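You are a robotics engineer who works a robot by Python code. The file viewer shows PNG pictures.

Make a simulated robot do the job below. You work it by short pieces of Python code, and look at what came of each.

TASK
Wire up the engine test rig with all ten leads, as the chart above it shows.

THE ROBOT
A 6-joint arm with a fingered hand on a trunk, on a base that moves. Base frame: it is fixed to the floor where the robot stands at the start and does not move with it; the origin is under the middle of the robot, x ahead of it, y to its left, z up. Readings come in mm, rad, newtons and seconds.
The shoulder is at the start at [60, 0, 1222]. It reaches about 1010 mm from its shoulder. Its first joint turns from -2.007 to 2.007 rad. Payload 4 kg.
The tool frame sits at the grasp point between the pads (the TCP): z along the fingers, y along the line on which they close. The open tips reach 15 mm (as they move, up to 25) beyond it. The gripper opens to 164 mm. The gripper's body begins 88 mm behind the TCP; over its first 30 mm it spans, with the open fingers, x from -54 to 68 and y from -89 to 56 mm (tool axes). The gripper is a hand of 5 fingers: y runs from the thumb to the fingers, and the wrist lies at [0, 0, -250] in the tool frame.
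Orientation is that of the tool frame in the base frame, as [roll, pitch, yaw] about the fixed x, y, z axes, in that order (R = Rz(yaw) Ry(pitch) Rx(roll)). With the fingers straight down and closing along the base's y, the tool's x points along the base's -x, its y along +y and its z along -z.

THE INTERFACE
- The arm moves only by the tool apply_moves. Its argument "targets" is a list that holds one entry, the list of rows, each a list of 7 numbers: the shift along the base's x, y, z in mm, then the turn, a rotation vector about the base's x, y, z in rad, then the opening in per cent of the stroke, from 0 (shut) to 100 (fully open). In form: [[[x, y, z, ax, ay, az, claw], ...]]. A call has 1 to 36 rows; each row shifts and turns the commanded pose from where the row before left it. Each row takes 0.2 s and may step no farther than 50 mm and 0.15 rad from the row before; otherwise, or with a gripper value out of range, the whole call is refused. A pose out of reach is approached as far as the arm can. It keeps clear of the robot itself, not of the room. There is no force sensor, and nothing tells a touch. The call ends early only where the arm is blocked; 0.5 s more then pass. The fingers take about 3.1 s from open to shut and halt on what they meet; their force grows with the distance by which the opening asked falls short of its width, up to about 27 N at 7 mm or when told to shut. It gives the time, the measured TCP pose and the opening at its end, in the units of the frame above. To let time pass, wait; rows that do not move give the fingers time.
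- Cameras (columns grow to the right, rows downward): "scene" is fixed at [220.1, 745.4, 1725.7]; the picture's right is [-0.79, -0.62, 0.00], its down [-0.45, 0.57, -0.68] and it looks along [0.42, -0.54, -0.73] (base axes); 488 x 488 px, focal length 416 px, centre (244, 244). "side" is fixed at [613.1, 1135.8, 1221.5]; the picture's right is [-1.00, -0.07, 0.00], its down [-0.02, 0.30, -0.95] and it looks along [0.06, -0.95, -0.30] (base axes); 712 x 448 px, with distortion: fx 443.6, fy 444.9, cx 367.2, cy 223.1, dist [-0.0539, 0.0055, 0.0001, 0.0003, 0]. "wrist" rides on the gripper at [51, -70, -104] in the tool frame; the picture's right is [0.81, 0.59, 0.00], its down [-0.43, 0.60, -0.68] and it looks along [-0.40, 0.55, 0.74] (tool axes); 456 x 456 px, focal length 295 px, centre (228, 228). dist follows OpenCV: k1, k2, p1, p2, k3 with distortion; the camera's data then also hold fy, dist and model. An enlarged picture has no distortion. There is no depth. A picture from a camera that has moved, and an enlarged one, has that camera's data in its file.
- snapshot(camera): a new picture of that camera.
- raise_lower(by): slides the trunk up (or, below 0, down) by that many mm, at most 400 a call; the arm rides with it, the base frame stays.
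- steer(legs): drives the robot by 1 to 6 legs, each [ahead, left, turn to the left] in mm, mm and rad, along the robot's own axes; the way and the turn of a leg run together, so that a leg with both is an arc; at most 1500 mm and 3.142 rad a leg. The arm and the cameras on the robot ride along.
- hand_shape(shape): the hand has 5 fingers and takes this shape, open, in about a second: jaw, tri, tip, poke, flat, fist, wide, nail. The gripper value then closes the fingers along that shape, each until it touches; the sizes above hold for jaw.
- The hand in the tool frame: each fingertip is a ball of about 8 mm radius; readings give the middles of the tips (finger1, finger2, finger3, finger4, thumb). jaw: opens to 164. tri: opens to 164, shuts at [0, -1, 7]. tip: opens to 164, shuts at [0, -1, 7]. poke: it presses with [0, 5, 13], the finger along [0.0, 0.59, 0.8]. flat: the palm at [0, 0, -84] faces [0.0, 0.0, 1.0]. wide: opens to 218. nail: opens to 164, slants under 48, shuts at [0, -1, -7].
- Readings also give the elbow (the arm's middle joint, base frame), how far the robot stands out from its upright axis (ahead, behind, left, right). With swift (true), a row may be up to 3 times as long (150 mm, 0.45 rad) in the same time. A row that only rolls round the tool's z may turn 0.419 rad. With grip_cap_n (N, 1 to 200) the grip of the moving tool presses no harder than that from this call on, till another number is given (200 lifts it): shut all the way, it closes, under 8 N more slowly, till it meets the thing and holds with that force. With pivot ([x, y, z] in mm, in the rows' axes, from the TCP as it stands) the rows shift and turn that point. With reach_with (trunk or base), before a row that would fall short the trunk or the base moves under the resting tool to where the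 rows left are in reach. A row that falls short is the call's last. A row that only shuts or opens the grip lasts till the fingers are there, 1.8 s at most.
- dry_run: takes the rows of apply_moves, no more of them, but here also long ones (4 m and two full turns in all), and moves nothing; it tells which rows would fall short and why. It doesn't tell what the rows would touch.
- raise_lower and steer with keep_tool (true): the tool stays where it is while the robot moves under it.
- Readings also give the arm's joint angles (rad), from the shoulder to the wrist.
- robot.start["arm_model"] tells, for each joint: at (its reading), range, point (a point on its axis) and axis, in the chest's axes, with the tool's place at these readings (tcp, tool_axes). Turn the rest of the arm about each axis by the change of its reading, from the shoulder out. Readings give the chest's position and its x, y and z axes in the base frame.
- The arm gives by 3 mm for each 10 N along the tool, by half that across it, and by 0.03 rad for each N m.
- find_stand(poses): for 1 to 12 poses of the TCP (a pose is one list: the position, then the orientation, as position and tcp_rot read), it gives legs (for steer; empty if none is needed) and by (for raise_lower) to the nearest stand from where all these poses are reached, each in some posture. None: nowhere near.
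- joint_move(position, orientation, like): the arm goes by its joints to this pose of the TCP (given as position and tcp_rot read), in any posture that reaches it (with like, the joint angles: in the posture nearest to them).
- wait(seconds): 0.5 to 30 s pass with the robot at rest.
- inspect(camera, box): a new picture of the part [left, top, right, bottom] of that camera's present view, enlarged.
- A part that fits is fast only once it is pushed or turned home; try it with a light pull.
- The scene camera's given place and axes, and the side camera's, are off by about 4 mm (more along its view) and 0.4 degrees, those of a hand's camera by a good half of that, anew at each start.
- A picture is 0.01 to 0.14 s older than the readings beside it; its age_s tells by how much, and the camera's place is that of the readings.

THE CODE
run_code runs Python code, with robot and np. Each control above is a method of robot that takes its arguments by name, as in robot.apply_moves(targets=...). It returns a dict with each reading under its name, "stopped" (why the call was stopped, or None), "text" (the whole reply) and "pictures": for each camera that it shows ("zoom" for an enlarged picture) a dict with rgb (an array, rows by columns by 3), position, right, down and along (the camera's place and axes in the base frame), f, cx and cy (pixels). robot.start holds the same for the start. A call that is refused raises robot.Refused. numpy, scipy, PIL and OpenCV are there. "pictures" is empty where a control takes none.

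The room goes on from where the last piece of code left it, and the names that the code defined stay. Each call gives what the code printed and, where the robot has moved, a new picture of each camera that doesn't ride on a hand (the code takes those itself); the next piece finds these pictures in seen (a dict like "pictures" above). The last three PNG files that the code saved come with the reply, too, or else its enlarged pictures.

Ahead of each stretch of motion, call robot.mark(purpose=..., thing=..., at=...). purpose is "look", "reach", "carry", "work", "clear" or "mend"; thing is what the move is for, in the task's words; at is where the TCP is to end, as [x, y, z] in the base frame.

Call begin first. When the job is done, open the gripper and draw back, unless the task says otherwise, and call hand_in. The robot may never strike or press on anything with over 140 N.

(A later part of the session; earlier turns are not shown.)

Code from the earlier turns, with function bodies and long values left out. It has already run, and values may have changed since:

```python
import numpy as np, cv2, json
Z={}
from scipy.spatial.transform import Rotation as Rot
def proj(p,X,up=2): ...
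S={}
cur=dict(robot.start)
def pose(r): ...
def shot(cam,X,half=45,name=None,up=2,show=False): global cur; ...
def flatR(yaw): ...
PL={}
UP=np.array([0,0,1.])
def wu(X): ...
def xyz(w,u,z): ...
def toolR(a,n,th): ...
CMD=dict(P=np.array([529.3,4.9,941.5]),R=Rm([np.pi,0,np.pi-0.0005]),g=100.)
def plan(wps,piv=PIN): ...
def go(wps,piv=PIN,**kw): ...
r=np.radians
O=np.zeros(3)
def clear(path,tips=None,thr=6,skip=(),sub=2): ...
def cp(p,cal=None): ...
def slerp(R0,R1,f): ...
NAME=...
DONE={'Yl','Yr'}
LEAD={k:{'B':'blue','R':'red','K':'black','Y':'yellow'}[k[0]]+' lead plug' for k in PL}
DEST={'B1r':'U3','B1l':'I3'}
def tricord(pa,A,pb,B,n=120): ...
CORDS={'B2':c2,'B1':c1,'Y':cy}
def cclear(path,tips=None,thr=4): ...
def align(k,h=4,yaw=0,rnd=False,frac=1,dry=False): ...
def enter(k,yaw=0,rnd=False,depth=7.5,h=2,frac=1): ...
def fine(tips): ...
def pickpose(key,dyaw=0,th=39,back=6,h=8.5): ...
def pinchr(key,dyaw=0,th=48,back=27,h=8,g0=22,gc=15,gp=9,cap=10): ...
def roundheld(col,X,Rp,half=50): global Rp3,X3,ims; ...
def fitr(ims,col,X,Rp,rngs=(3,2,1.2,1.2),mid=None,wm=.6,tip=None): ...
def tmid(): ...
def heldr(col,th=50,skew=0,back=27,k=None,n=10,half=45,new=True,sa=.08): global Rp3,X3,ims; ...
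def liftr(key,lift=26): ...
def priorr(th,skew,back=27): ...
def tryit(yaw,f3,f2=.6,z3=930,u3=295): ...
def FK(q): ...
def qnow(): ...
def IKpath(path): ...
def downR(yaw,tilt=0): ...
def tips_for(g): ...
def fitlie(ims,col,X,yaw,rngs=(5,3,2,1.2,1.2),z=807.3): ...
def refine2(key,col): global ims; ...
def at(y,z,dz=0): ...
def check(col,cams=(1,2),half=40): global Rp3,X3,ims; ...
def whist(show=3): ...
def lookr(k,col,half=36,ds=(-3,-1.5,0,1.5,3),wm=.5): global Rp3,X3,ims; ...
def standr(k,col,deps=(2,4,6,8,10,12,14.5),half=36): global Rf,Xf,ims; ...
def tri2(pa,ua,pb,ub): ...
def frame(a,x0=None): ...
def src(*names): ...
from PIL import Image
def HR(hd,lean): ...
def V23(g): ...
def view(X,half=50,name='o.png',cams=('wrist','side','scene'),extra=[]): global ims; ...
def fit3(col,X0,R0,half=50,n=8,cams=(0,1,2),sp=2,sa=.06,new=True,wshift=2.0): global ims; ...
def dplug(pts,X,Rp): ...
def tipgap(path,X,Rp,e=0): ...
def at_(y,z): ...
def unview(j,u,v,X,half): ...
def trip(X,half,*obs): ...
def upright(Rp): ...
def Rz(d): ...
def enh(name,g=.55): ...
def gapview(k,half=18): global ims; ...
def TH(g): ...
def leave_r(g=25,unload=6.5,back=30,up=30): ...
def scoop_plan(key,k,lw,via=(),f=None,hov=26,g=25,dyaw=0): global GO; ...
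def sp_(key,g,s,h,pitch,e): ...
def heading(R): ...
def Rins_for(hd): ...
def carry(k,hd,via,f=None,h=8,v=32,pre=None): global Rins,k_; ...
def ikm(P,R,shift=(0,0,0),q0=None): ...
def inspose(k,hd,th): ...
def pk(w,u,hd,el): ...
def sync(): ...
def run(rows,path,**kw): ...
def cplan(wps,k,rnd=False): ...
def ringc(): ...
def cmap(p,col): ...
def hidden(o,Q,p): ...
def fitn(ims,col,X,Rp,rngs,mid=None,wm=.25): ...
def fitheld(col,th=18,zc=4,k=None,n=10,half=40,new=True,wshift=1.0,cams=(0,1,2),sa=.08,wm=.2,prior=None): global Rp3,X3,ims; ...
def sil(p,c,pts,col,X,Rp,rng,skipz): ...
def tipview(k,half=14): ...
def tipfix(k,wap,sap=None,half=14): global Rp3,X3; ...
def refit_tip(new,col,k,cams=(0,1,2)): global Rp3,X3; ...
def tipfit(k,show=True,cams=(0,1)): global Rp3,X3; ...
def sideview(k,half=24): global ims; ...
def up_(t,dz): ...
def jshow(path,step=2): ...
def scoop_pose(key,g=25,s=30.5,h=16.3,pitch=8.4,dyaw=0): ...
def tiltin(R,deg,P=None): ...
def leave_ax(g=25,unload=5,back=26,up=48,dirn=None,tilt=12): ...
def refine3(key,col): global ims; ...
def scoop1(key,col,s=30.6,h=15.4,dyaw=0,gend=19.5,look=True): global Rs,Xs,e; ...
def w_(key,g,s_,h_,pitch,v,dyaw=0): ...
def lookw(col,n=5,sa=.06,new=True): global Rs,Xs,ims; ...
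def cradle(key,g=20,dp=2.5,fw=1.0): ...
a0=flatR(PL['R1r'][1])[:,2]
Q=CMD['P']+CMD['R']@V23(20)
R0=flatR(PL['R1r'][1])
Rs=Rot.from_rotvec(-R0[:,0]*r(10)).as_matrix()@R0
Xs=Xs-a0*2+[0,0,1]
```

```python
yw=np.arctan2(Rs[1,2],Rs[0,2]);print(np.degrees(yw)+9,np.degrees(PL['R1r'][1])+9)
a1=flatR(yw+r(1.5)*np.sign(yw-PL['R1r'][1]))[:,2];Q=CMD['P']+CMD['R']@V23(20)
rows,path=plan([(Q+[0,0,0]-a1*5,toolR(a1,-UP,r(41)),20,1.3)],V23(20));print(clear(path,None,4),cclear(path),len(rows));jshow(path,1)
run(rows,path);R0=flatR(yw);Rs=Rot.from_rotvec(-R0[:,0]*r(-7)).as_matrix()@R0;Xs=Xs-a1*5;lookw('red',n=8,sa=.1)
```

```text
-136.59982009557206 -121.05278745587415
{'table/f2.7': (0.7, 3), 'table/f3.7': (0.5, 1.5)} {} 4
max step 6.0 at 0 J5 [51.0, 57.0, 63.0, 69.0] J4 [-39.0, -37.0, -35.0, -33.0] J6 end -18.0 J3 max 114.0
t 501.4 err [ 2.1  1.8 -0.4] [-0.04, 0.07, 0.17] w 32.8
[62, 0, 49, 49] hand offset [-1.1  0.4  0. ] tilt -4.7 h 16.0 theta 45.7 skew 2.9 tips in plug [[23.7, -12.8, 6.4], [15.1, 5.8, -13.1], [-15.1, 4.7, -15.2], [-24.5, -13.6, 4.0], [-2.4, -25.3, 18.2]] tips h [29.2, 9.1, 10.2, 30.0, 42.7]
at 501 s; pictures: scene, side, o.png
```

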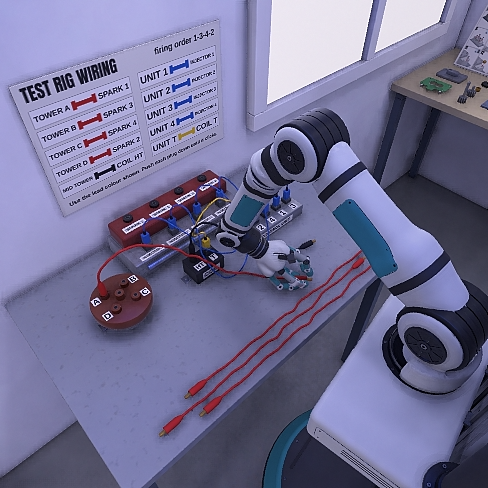

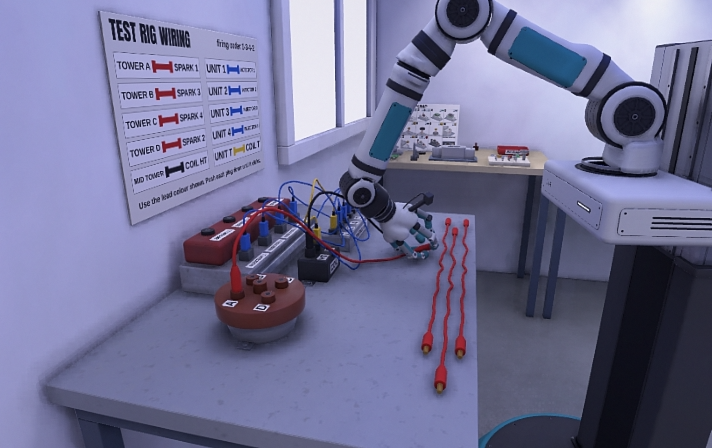

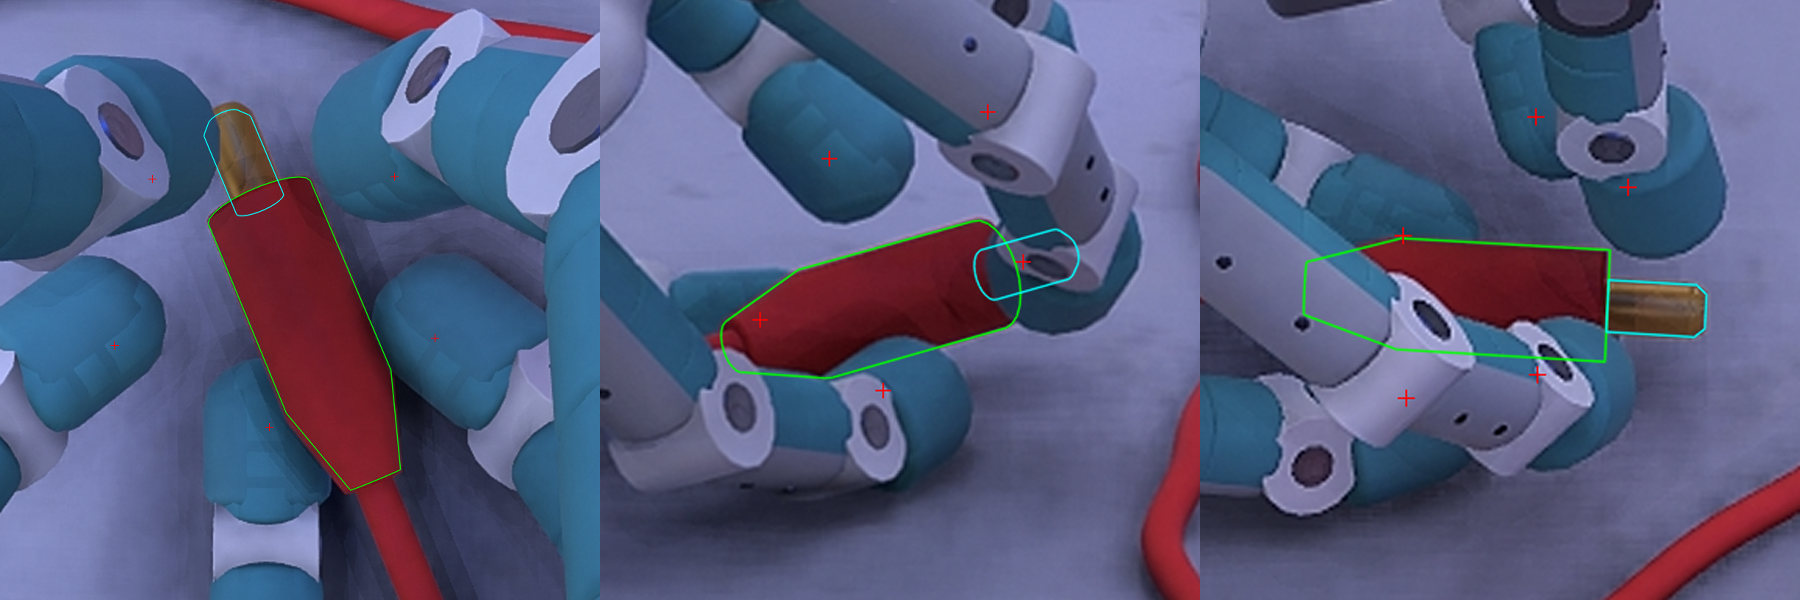

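```python
def closelift(key,a1,cap=14,el=55,lift=22):
    P0=CMD['P'].copy()
    go([(P0+[0,0,2],None,15,5),(P0+[0,0,4],None,10,5),(None,None,5,5),(None,None,5,5)],O,grip_cap_n=cap);print(cur['fingertips'])
    robot.mark(purpose='carry',thing=LEAD[key]+' to '+NAME[DEST[key]],at=(S[DEST[key]]+[0,0,40]).round(0).tolist())
    go([(CMD['P']+[0,0,lift]-a1*3,toolR(a1,-UP,r(el)),None,11)],O);print(cur['fingertips']);DONE.add(key)
closelift('R1r',a1);fitheld('red',23,7,n=8,wshift=0)
```

```text
t 502.8 err [-0.9  0.5  0.2] [-0.01, 0.02, 0.23] w 30.1
[[11.4, -3.4, 1.3], [12.0, 11.7, 3.2], [-11.8, 12.1, 2.2], [-11.8, -3.6, 2.5], [0.6, -16.7, 2.8]]
t 503.9 err [0.1 2.1 0.1] [0.07, -0.11, -0.12] w 29.8
[[11.4, -3.4, 1.3], [12.2, 12.1, 4.0], [-11.8, 12.1, 2.2], [-11.8, -3.6, 2.5], [0.6, -16.7, 2.8]]
[58, 24, 17, 0, 4, 24] [495.7 149.5 844.5] [-44.1 -35.5] | [58, 24, 17, 0, 4, 24] [495.7 149.6 844.6] [-44.1 -35.5] | [53, 24, 0, 0, 22, 25] [495.8 149.5 844.2] [-42.5 -36.3] | 
theta 45.9 skew 2.9 tips in plug [[11.0, -5.9, 0.3], [12.3, 6.8, -9.0], [-11.6, 5.5, -11.4], [-12.2, -5.2, 0.0], [-0.3, -14.1, 10.3]]
at 504 s; pictures: scene, side, o.png
```

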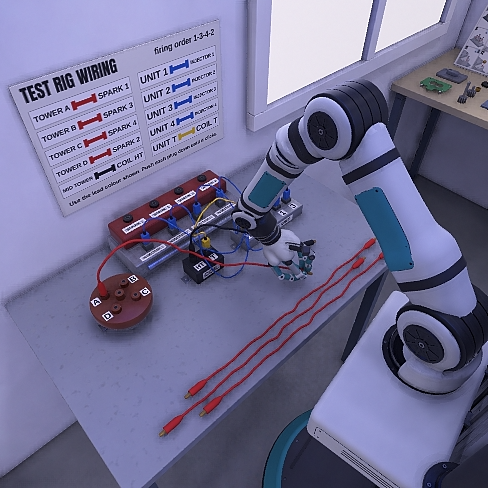

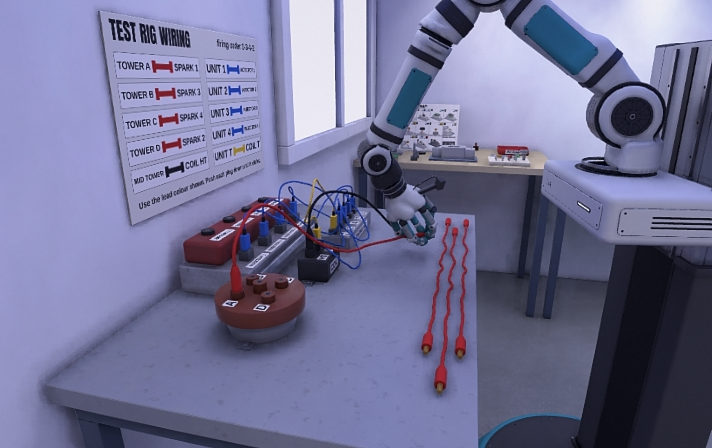

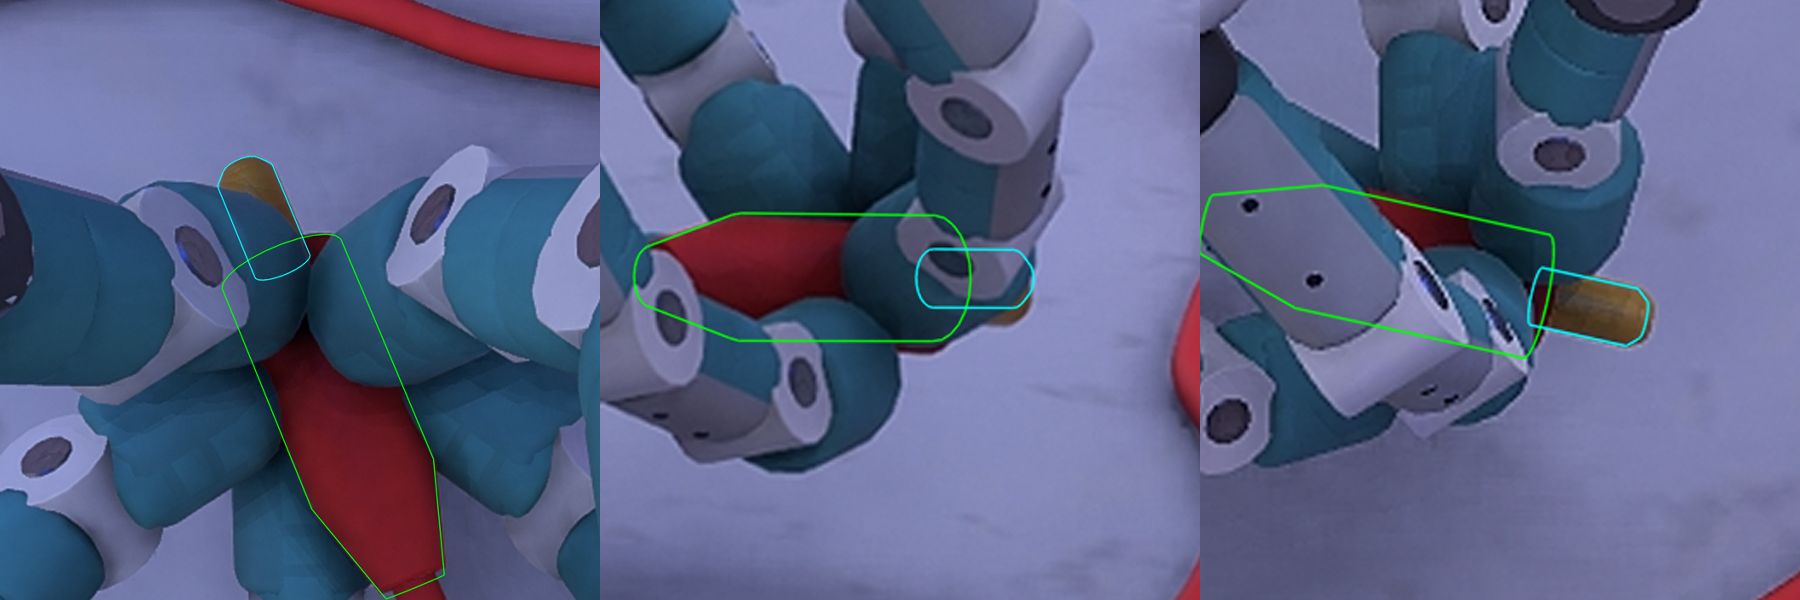

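```python
def cordshow(X,half=230):
    out=[]
    for cam in('side','scene'):
        p=shot(cam,X,half);im=cv2.resize(p['rgb'],None,fx=2,fy=2,interpolation=cv2.INTER_CUBIC);c=cp(p)
        for k,pts in CORDS.items():
            for q in proj(c,pts[::3],2): cv2.circle(im,tuple(int(x) for x in q),1,(0,255,0),-1)
        Z['c'+cam]=p;Image.fromarray(im).save('c'+cam+'.png')
cordshow(xyz(830,330,920),190)
for th in(44,25):
    for hd in(-90,-70,-50,-30,0,20,40,60,80):
        R_=HR(hd,th);tp=np.array(cur['fingertips']);P_=S['S1']+[0,0,16]-R_@tp.mean(0)
        pth=[(P_+[0,0,dz],R_,0) for dz in(0,25)];print(th,hd,clear(pth,tp,5,skip=('sS1',)),cclear(pth,tp,4),int(ikm(P_+[0,0,30],R_,(55,-45,30))[0]))
```

```text
44 -90 {'wall/f1.3': (-5.9, 1), 'wall/palm': (-3.8, 0), 'wall/cam': (-22.8, 0), 'wall/wrist': (-4.8, 0), 'cover/f5.5': (-1.5, 0)} {} -99
44 -70 {'cover/f5.5': (-1.5, 0)} {} -99
44 -50 {'cover/f5.5': (-1.5, 0)} {} 21
44 -30 {'cover/f5.5': (-1.5, 0)} {} 41
44 0 {'cover/f5.5': (-1.5, 0), 'rI1/f5.2': (3.7, 0)} {} 59
44 20 {'cover/f5.5': (-1.5, 0)} {} 58
44 40 {'cover/f5.5': (-1.5, 0)} {} 56
44 60 {'cover/f5.5': (-1.5, 0)} {} 37
44 80 {'wall/f4.3': (1.9, 0), 'cover/f5.5': (-1.5, 0), 'sS2/f5.3': (4.9, 0)} {} 16
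25 -90 {'wall/f1.3': (-5.9, 1), 'wall/palm': (-3.8, 0), 'wall/cam': (-22.8, 0), 'wall/wrist': (-4.8, 0)} {} -99
25 -70 {} {} -4
25 -50 {'wall/f2.3': (4.5, 1)} {} 19
25 -30 {} {} 33
25 0 {} {} 47
25 20 {} {} 48
25 40 {'wall/f3.3': (4.6, 1)} {} 42
25 60 {'wall/f3.3': (3.0, 0)} {} 30
25 80 {'wall/f4.3': (0.5, 0), 'wall/palm': (4.3, 0)} {} 15
at 504 s; pictures: cside.png, cscene.png
```

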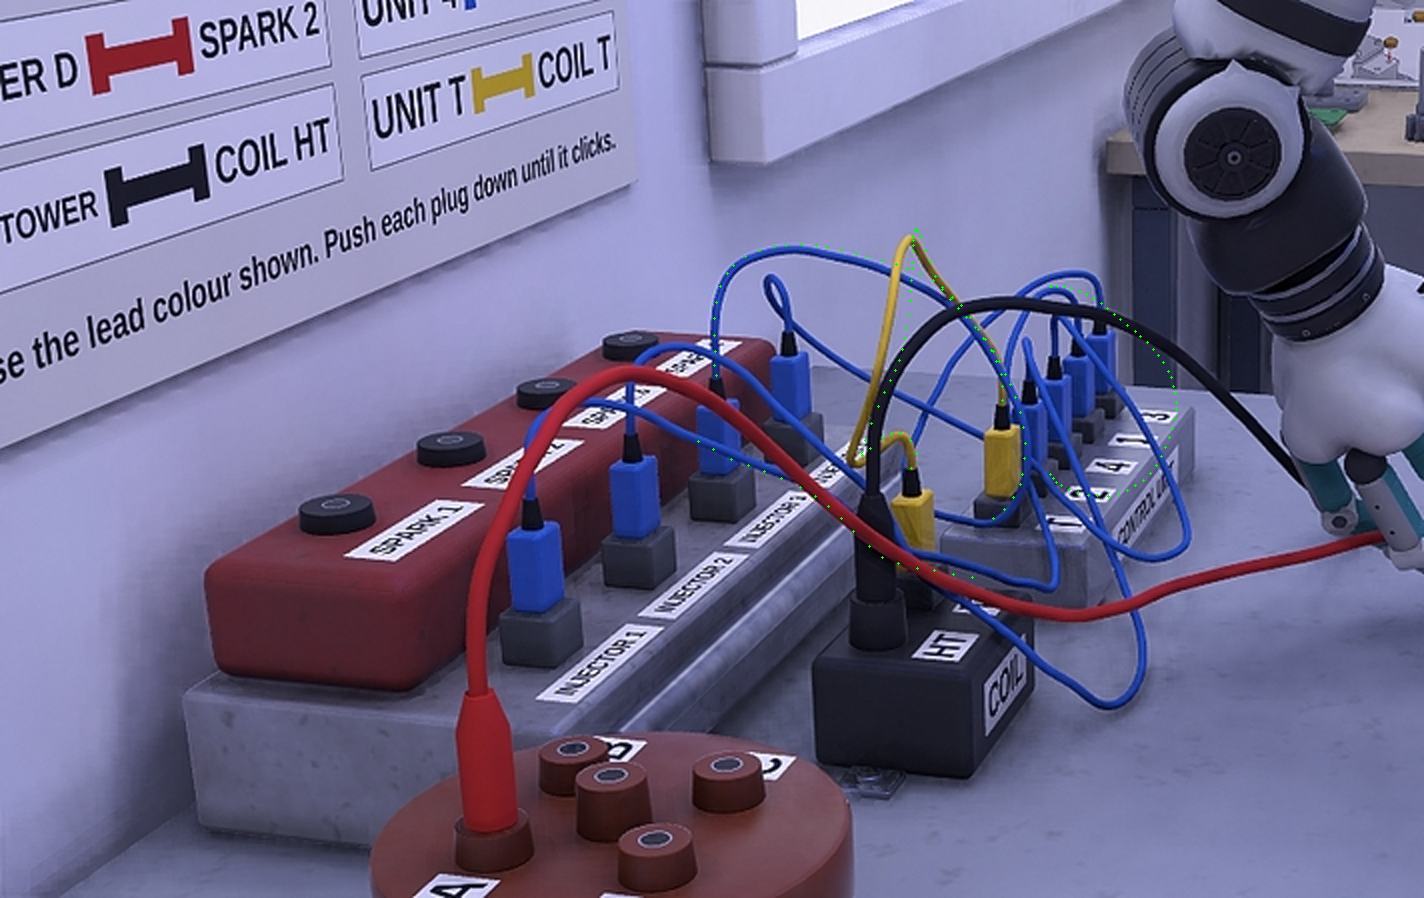

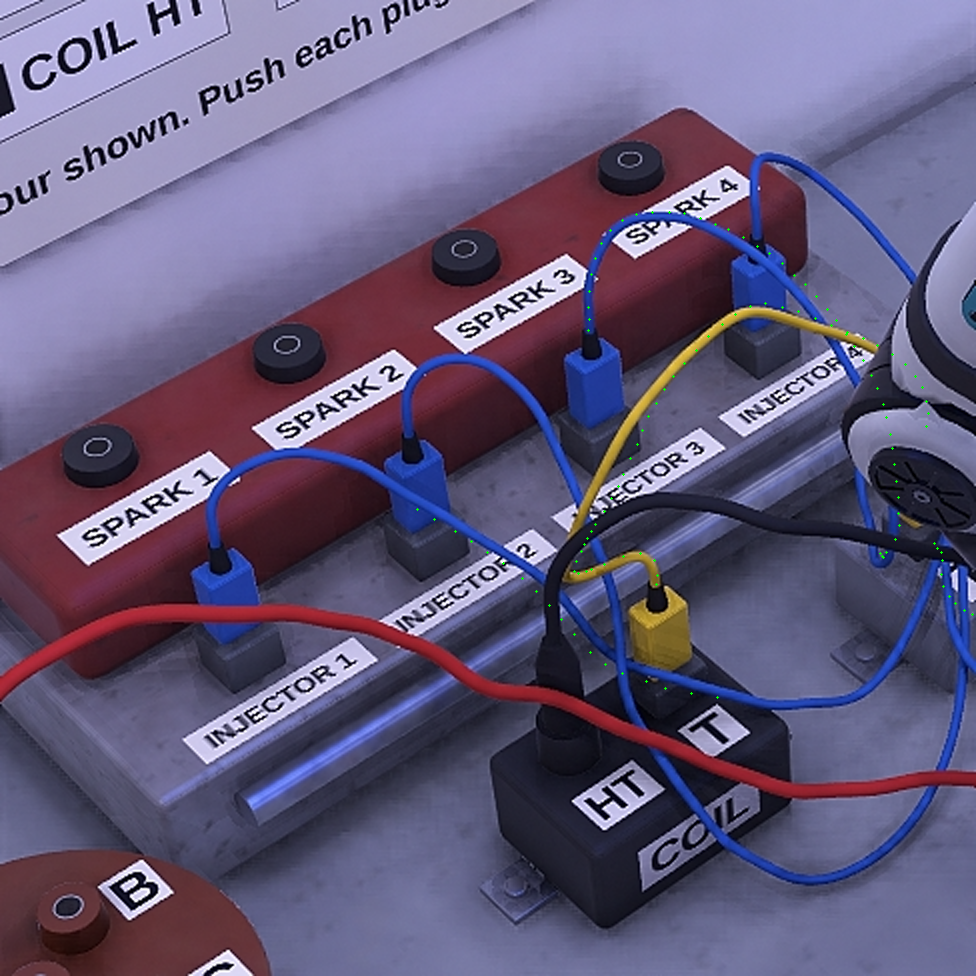

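```python
D={'B1':([(532,500),(528,450),(545,418),(580,402),(620,405),(680,435),(740,460),(790,475)],[(218,548),(212,505),(225,475),(260,456),(305,453),(360,470),(420,505),(490,548),(530,572)]),
'B2':([(631,435),(629,385),(640,358),(675,347),(715,355),(760,392),(810,442),(860,485)],[(410,440),(406,400),(420,370),(455,358),(500,370),(540,410),(570,470),(598,545)]),
'B3':([(716,378),(715,320),(725,278),(755,255),(800,248),(860,258),(920,282),(950,300)],[(592,333),(590,280),(603,238),(635,217),(680,217),(740,240),(790,280),(830,325)]),
'B4':([(788,333),(787,300),(772,276),(768,295),(800,325),(860,368)],[(758,242),(755,195),(758,162),(775,155),(820,177),(870,225),(915,278)]),
'K':([(873,495),(875,420),(895,360),(940,318),(1000,300),(1080,305),(1150,335),(1200,372)],[(556,635),(553,585),(575,540),(620,507),(680,498),(760,515),(850,535),(930,548)]),
'Y':([(858,462),(872,390),(885,320),(895,262),(910,238),(940,280),(965,315)],[(570,575),(590,500),(630,420),(690,345),(745,313),(810,325),(875,350)])}
OLDC=dict(CORDS)
for k_,(A_,B_) in D.items():
    CORDS[k_]=tricord(Z['cside'],A_,Z['cscene'],B_,60);print(k_,[wu(x).round(0).astype(int).tolist() for x in CORDS[k_][::len(CORDS[k_])//7]])
tp=np.array(cur['fingertips'])
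for th in(44,25):
    for hd in(-15,0,10,20,30,40,50,60):
        R_=HR(hd,th);P_=S['S1']+[0,0,22]-R_@tp.mean(0)
        pth=[(P_+[0,0,dz],R_,0) for dz in(0,20)];print(th,hd,clear(pth,tp,4,skip=('sS1',)),cclear(pth,tp,4))
```

```text
B1 [[867, 429, 926], [870, 424, 947], [871, 405, 954], [857, 389, 956], [843, 374, 946], [828, 362, 932], [810, 353, 923], [793, 343, 914]]
B2 [[867, 340, 926], [870, 334, 949], [859, 318, 960], [843, 306, 955], [827, 302, 942], [812, 304, 927], [794, 309, 915], [780, 312, 905]]
B3 [[868, 248, 926], [868, 246, 951], [865, 236, 973], [851, 220, 982], [829, 209, 982], [809, 203, 976], [788, 200, 968]]
B4 [[867, 160, 926], [868, 158, 940], [880, 148, 952], [896, 115, 928], [886, 105, 916], [866, 105, 911], [854, 102, 903], [852, 94, 888]]
K [[753, 356, 913], [751, 354, 948], [740, 339, 975], [718, 320, 987], [694, 305, 987], [675, 285, 979], [661, 259, 964]]
Y [[767, 337, 921], [760, 338, 945], [756, 333, 968], [759, 314, 986], [760, 292, 1003], [770, 254, 998], [770, 218, 976], [765, 185, 947]]
44 -15 {} {}
44 0 {} {'B1/f5': (-2.3, 0)}
44 10 {} {'B1/f5': (-4.1, 0)}
44 20 {} {'B1/f5': (-3.8, 0)}
44 30 {} {}
44 40 {} {}
44 50 {} {}
44 60 {} {}
25 -15 {} {}
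25 0 {} {}
25 10 {} {}
25 20 {} {}
25 30 {} {}
25 40 {} {}
25 50 {'wall/f3.3': (3.2, 1)} {}
25 60 {'wall/f3.3': (3.0, 0)} {}
at 504 s; pictures: none, as the robot has not moved
```

```python
for th in(44,30,20): print(th,ikm(*inspose('S1',35,th))[0].round(0) if ikm(*inspose('S1',35,th))[0]>-99 else 'no')
k='S1';Rins=Rins_for(35)
wps=[(xyz(520,195,930),slerp(CMD['R'],Rins,.3),None,30),(xyz(620,320,1035),slerp(CMD['R'],Rins,.65),None,38),(xyz(790,420,1040),slerp(CMD['R'],Rins,.95),None,38),(xyz(915,430,990),Rins,None,32),(S[k]+xyz(-6,0,32),Rins,None,20)]
rows,path=cplan(wps,k,True);jshow(path)
```

```text
44 54.0
30 41.0
20 23.0
24 rows; path {} {} | home {'cover/f5.5': (-2.3, 0), 'sS1/f1.7': (5.1, 0), 'sS1/f4.7': (5.5, 0), 'sS1/f5.7': (-4.7, 0)}
max step 11.0 at 14 J5 [54.0, 48.0, 44.0, 42.0, 40.0, 34.0, 28.0, 22.0, 20.0, 20.0, 21.0, 21.0] J4 [-26.0, -18.0, -9.0, -0.0, 8.0, 16.0, 27.0, 43.0, 56.0, 59.0, 59.0, 59.0] J6 end -80.0 J3 max 123.0
at 504 s; pictures: scene, side
```

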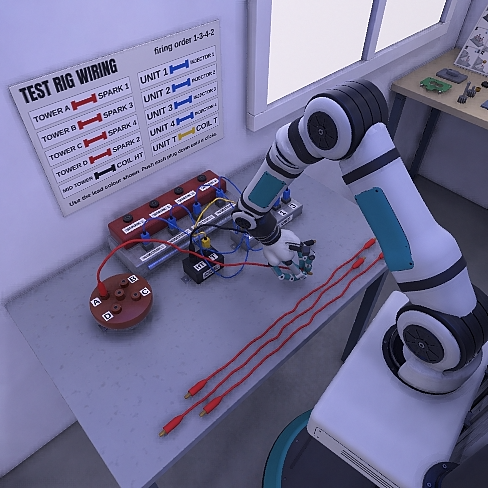

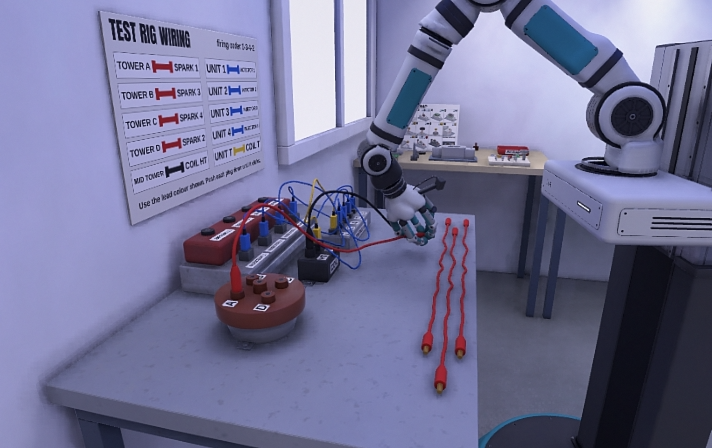

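```python
run(rows[:15],path[:15]);print(cur['fingertips']);fitheld('red',prior=True,n=6,wshift=0)
```

```text
t 507.6 err [0.3 1.9 1.1] [-0.06, -0.04, 0.1] w 28.6
[[11.4, -3.4, 1.3], [12.6, 12.9, 4.2], [-11.3, 13.4, 2.7], [-11.9, -4.1, 0.9], [0.6, -16.7, 2.8]]
[52, 8, 52, 45, 14, 0] [ 764.6  404.2 1037.4] [-1.5 -3. ] | [51, 8, 52, 45, 14, 0] [ 764.6  404.2 1037.4] [-1.5 -3. ] | [50, 8, 51, 45, 14, 0] [ 764.6  404.2 1037.4] [-1.5 -3. ] | 
theta 40.6 skew 1.8 tips in plug [[11.0, -5.4, -2.0], [12.5, 8.9, -10.4], [-11.4, 8.3, -12.6], [-12.3, -6.1, -2.6], [-0.1, -14.5, 7.5]]
at 510 s; pictures: scene, side, o.png
```

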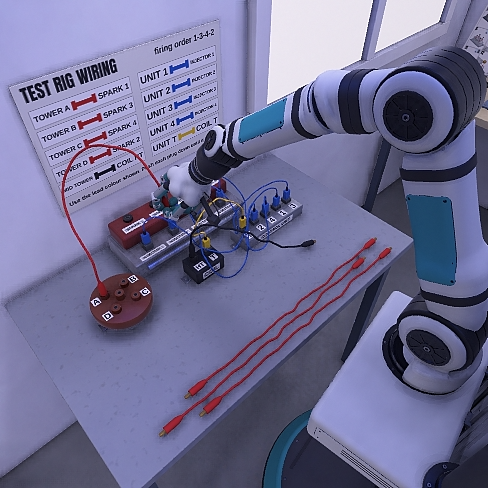

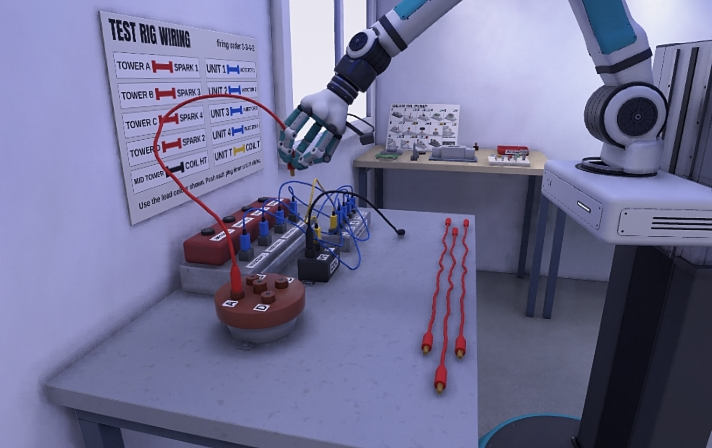

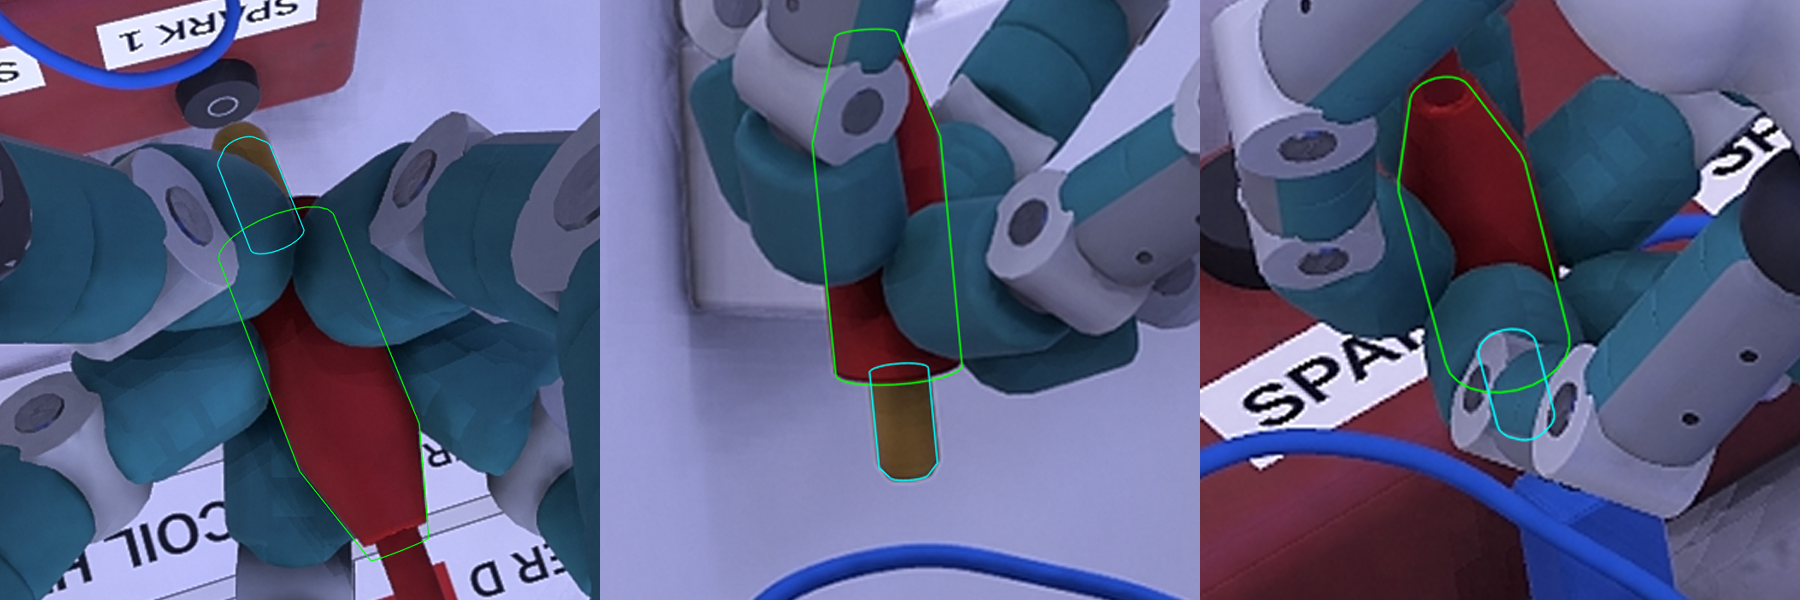

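```python
k='S1';Rins=Rins_for(35)
rows,path=cplan([(xyz(905,428,995),Rins,None,36),(S[k]+xyz(-6,0,30),Rins,None,26),(S[k]+[0,0,9],Rins,None,11)],k,True);run(rows,path)
fitheld('red',k=k,prior=True,n=5,wm=.02);tipfit(k)
```

```text
10 rows; path {} {} | home {'cover/f5.5': (2.5, 0), 'sS1/f5.7': (-1.7, 0)}
t 512.8 err [-0.6  2.2  0.5] [0.08, 0.07, 0.02] w 28.8
wrist [ 1.5 -2.8] 0.21; side [ 0. -0.] 0.2; scene [-0.   0.4] 0.12; 
[33, 16, 46, 44, 40, 0] [ 0.5 -2.1  9.7] [-0.9  0.3] | [35, 16, 43, 44, 40, 0] [ 0.5 -2.   9.6] [-1.   0.5] | [32, 16, 43, 44, 39, 0] [ 0.5 -2.   9.6] [-1.   0.4] | 
theta 41.1 skew 2.4 tips in plug [[14.1, -5.5, -0.4], [15.6, 8.6, -8.9], [-8.1, 7.8, -10.7], [-9.2, -6.3, -1.2], [2.9, -14.6, 9.0]]
Traceback (most recent call last):
  File "code255", line 4, in <module>
    fitheld('red',k=k,prior=True,n=5,wm=.02);tipfit(k)
    ~~~~~~~^^^^^^^^^^^^^^^^^^^^^^^^^^^^^^^^^
  File "code228", line 75, in fitheld
    showfit(ims,col,X3,Rp3,[sockpoly(k)] if k else [],half=half,cen=cen);setheld(X3,Rp3)
                            ~~~~~~~~^^^
  File "code28", line 10, in sockpoly
    return (ring(5.2,dz)+S[k],(255,0,0))
            ~~~~^^^^^^^^
  File "code12", line 4, in ring
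    def ring(r,z): return np.stack([r*np.cos(th),r*np.sin(th),0*th+z],1)
                          ~~~~~~~~^^^^^^^^^^^^^^^^^^^^^^^^^^^^^^^^^^^^^^
numpy.exceptions.AxisError: axis 1 is out of bounds for array of dimension 1
at 513 s; pictures: scene, side, 1047_zoom.png, 1048_zoom.png, 1049_zoom.png
```

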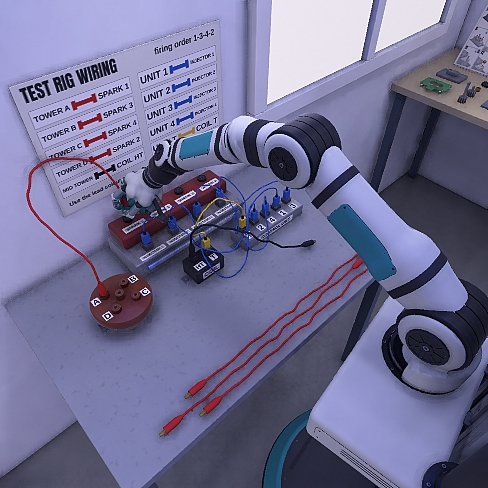

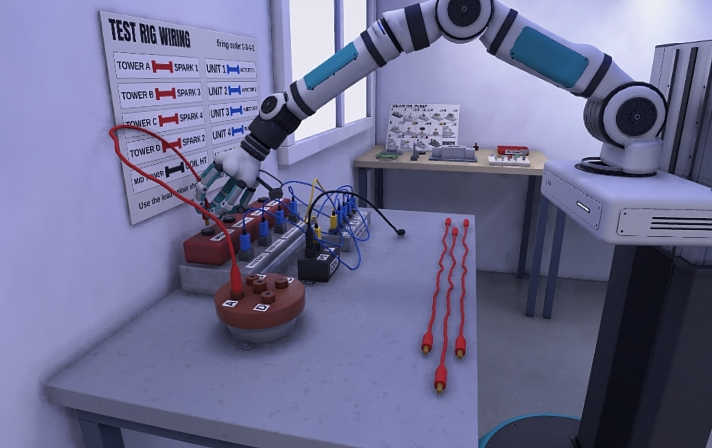

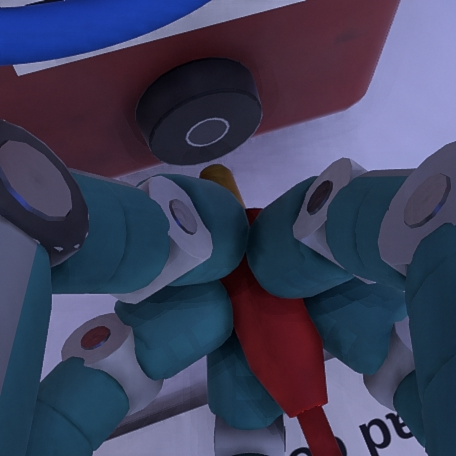

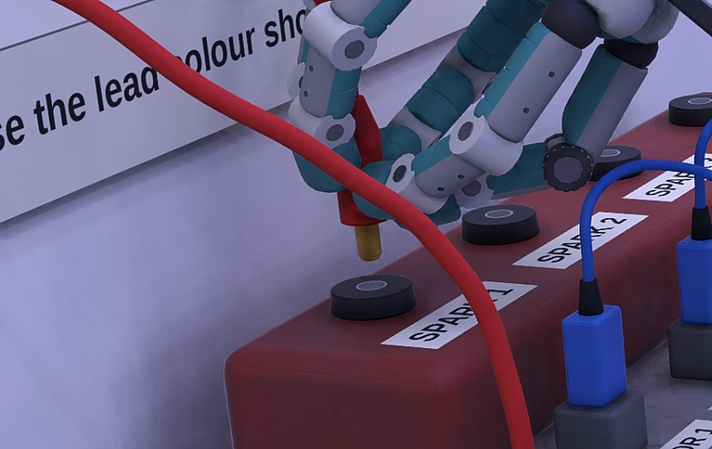

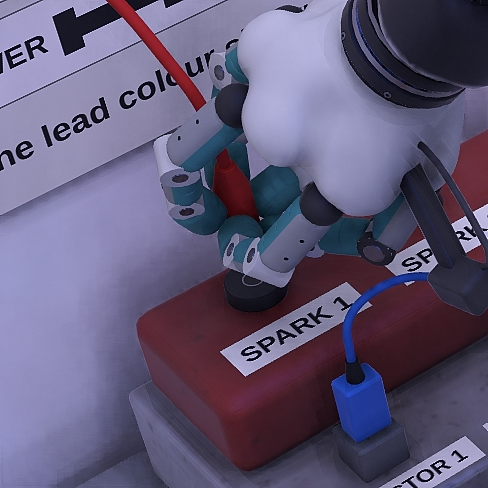

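```python
def ring(rr,z): t=np.linspace(0,2*np.pi,24,endpoint=False);return np.stack([rr*np.cos(t),rr*np.sin(t),0*t+z],1)
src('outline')
fitheld('red',k=k,prior=True,n=4,wm=.02);tipfit(k)
```

```text
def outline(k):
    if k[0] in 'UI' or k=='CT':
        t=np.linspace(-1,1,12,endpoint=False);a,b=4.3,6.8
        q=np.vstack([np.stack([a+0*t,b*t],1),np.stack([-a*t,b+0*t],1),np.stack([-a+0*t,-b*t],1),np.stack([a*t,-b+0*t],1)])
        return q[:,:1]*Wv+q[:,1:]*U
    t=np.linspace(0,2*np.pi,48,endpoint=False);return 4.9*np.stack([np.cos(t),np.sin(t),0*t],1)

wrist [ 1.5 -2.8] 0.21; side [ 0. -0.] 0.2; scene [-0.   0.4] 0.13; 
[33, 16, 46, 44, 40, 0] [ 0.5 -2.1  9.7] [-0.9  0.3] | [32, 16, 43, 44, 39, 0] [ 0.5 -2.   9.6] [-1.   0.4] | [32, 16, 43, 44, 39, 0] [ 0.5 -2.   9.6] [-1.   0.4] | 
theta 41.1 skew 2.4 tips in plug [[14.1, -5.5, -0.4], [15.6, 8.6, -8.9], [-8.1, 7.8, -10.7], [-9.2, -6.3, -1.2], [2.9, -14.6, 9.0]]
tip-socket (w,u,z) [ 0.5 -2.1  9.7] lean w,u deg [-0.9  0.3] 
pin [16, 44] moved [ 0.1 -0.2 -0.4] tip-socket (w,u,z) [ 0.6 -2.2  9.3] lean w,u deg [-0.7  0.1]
at 513 s; pictures: o.png, t.png
```

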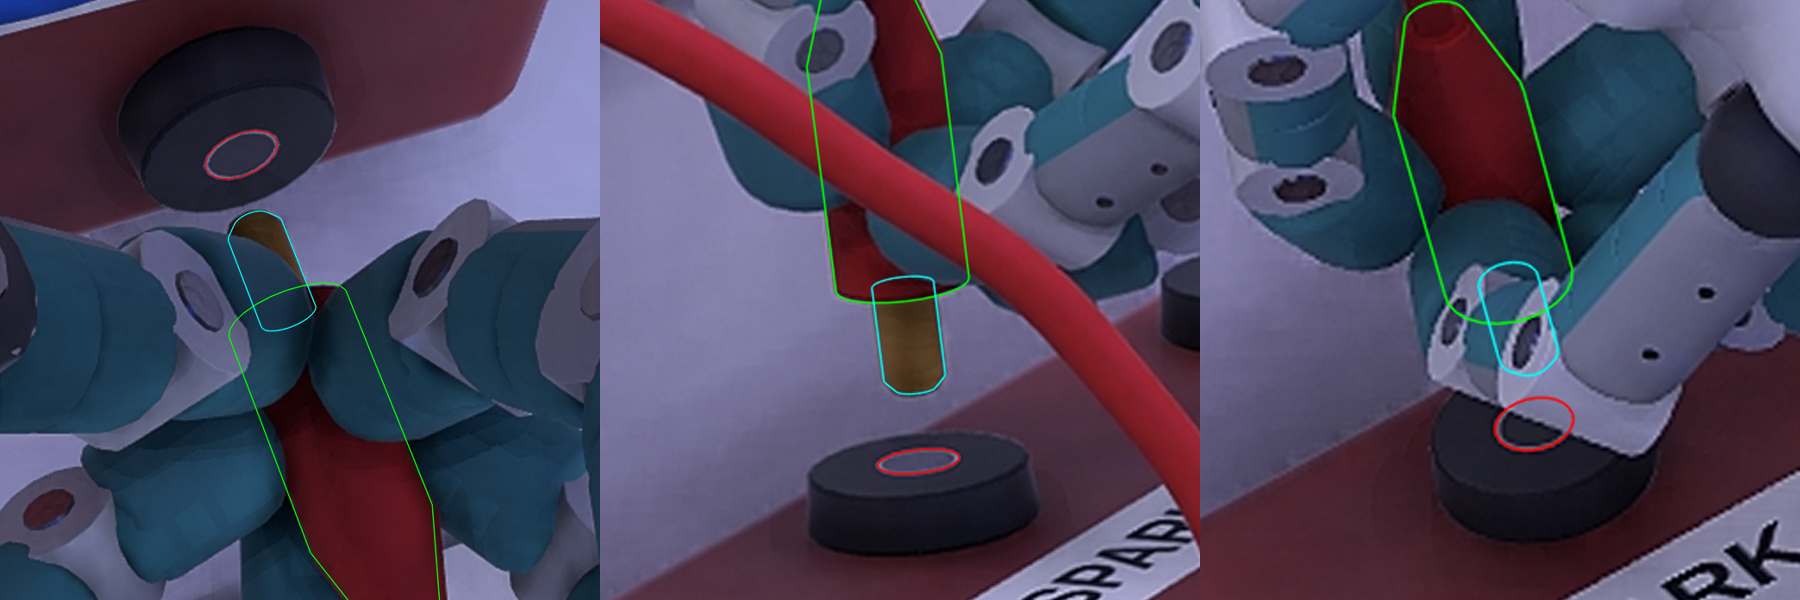

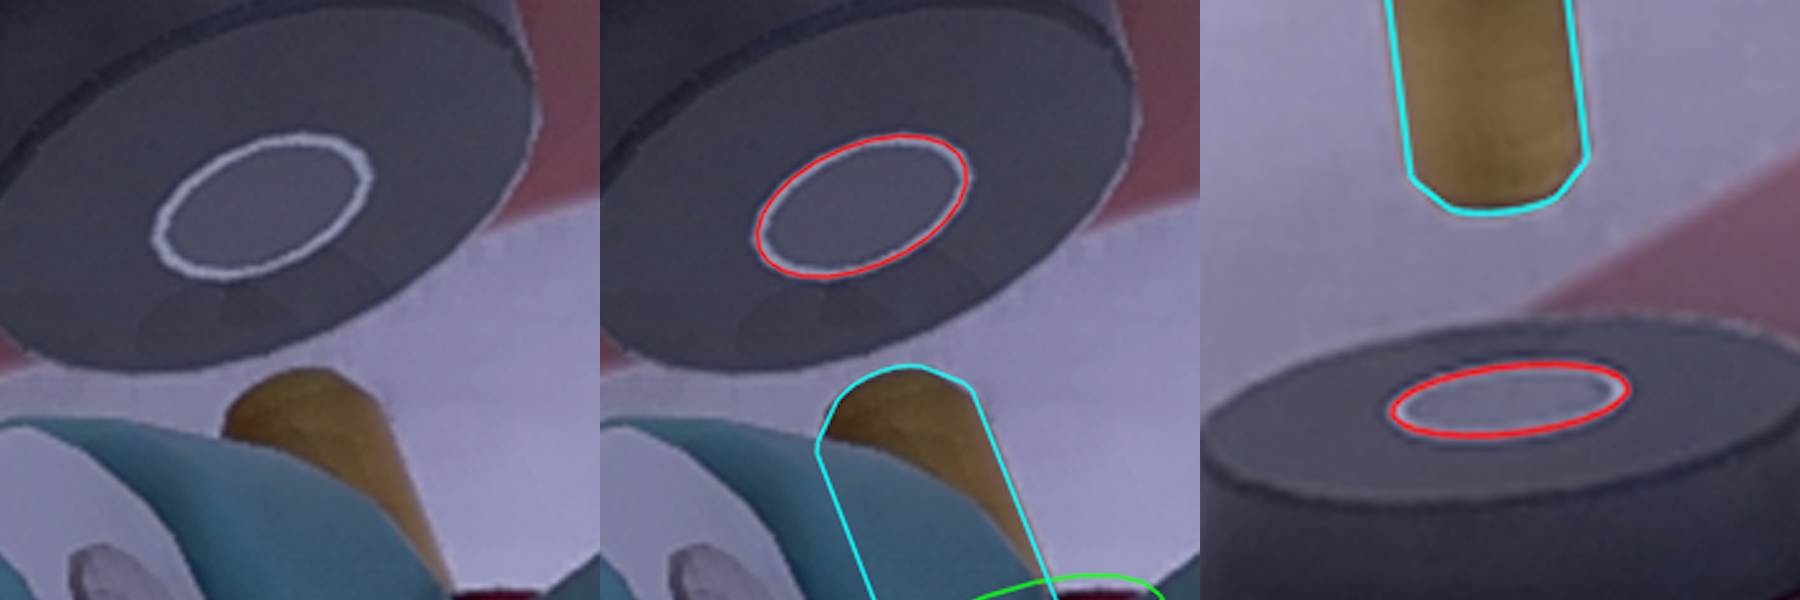

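```python
align(k,3,rnd=True);fitheld('red',k=k,prior=True,n=2,wm=.02);tipfit(k)
```

```text
clear {} home {'cover/f5.5': (4.8, 0), 'sS1/f5.7': (0.7, 0)}
t 513.7 err [0.1 0.5 0.7] [0.22, 0.15, -0.08] w 28.8
wrist [ 0.3 -3.3] 0.19; side [-0.  -0.1] 0.19; scene no socket; 
[32, 18, 42, 35, 48, 0] [0.2 0.2 3.6] [-0.2  0. ] | [26, 18, 42, 35, 50, 0] [0.2 0.2 3.6] [-0.1 -0. ] | 
theta 41.2 skew 2.1 tips in plug [[12.3, -6.0, -0.5], [13.8, 8.2, -9.0], [-10.0, 7.3, -10.7], [-11.0, -6.8, -1.2], [1.1, -15.0, 9.0]]
tip-socket (w,u,z) [0.2 0.2 3.6] lean w,u deg [-0.2  0. ] 
pin [21, 42] moved [ 0.1 -0.1 -0.5] tip-socket (w,u,z) [0.3 0.1 3.1] lean w,u deg [-0.  -0.1]
at 514 s; pictures: scene, side, o.png, t.png
```

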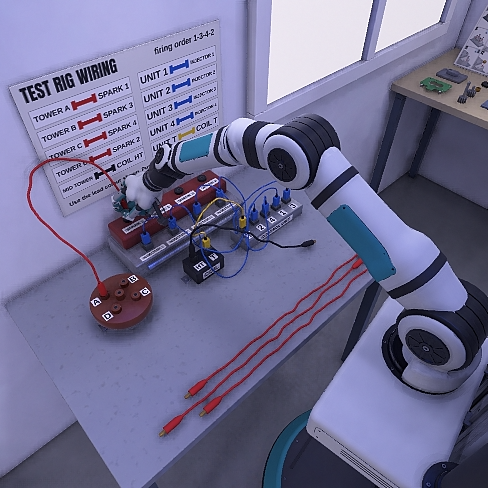

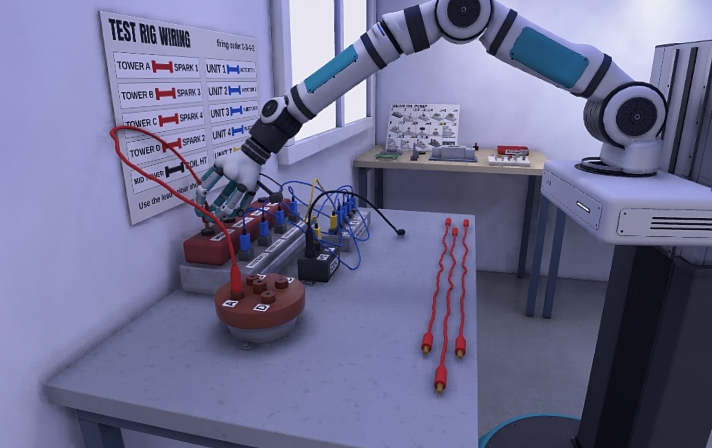

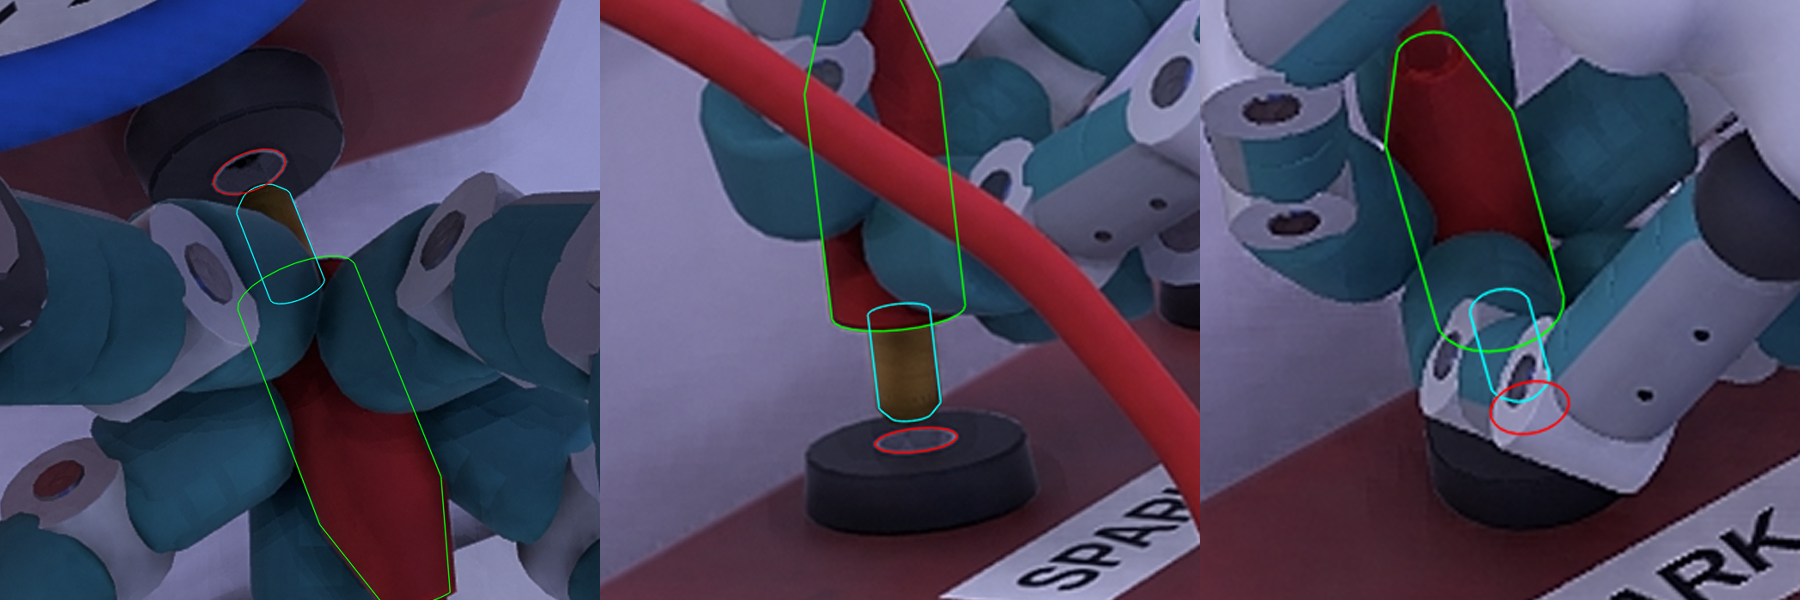

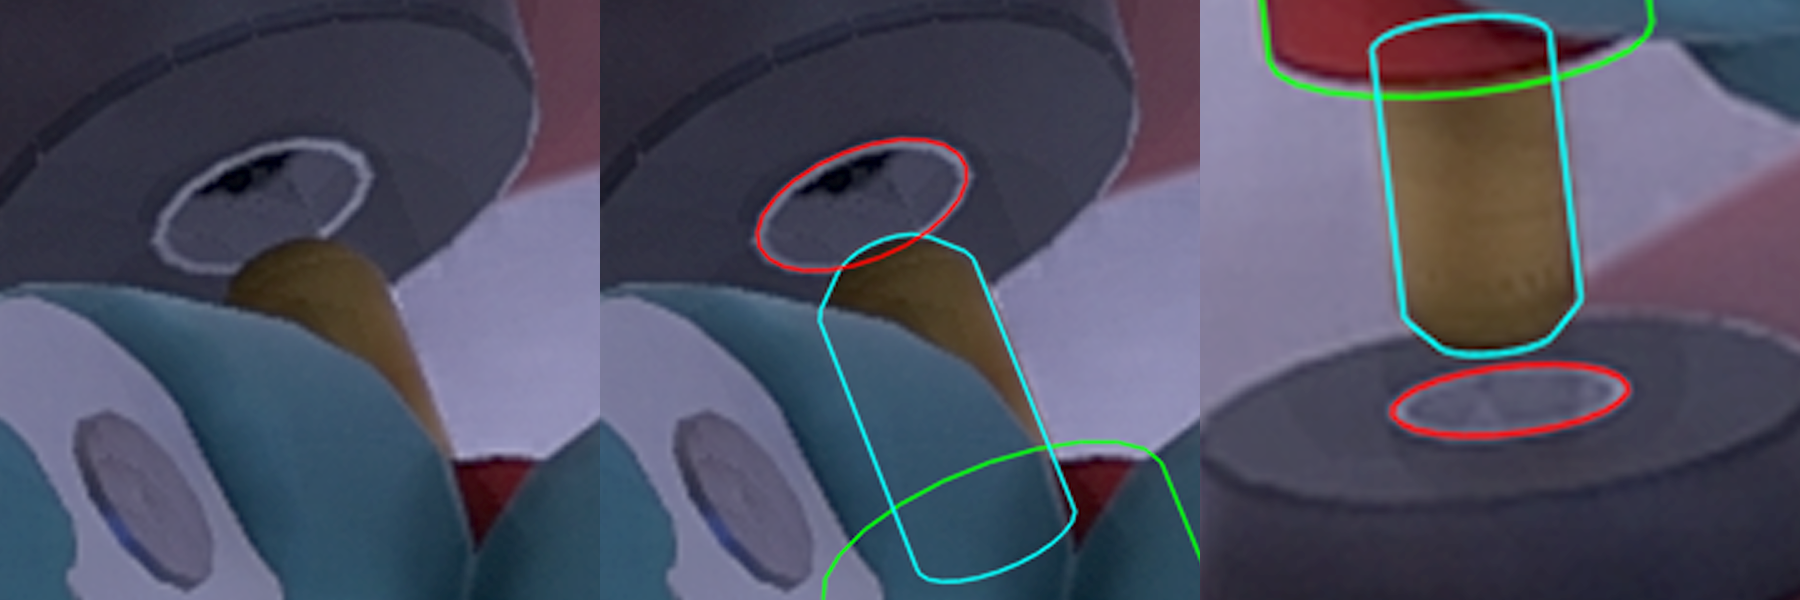

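```python
def push(k,col,total=23,drift=None,entry=9.5):
    robot.mark(purpose='work',thing='push %s lead into %s'%(col,NAME[k]),at=(CMD['P']-[0,0,18]).round(0).tolist())
    e0=pose(cur)[0]-CMD['P'];enter(k,rnd=True,depth=entry,h=1);e1=pose(cur)[0]-CMD['P']
    if e1[2]-e0[2]>2.6: sideview(k);print('resists');return
    zc=CMD['R'][:,2];lat=zc*[1,1,0]*(3.3 if drift is None else drift)-np.clip((e1-e0)*[1,1,0],-2,2)*.5;P0=CMD['P'].copy();z0=cur['position'][2]
    go([(P0+lat*.2-[0,0,2],None,0,2.2),(P0+lat-[0,0,total-entry],None,0,2.4)],O,grip_cap_n=27);print(cur['fingertips'],round(cur['position'][2]-z0,1))
    sideview(k)
push('S1','red')
```

```text
clear {'sS1/f5.7': (3.0, 6)}
t 515.6 err [0.1 1.4 2.6] [0.13, 0.2, -0.08] w 28.9
t 517.2 err [-1.9  0.3  7.8] [0.21, 0.17, -0.02] w 29.4
[[11.6, -2.9, -0.7], [10.9, 13.3, 2.8], [-10.9, 12.6, 2.9], [-11.0, -2.9, 1.2], [-0.2, -14.2, 2.2]] -8.3
at 517 s; pictures: scene, side, o.png
```

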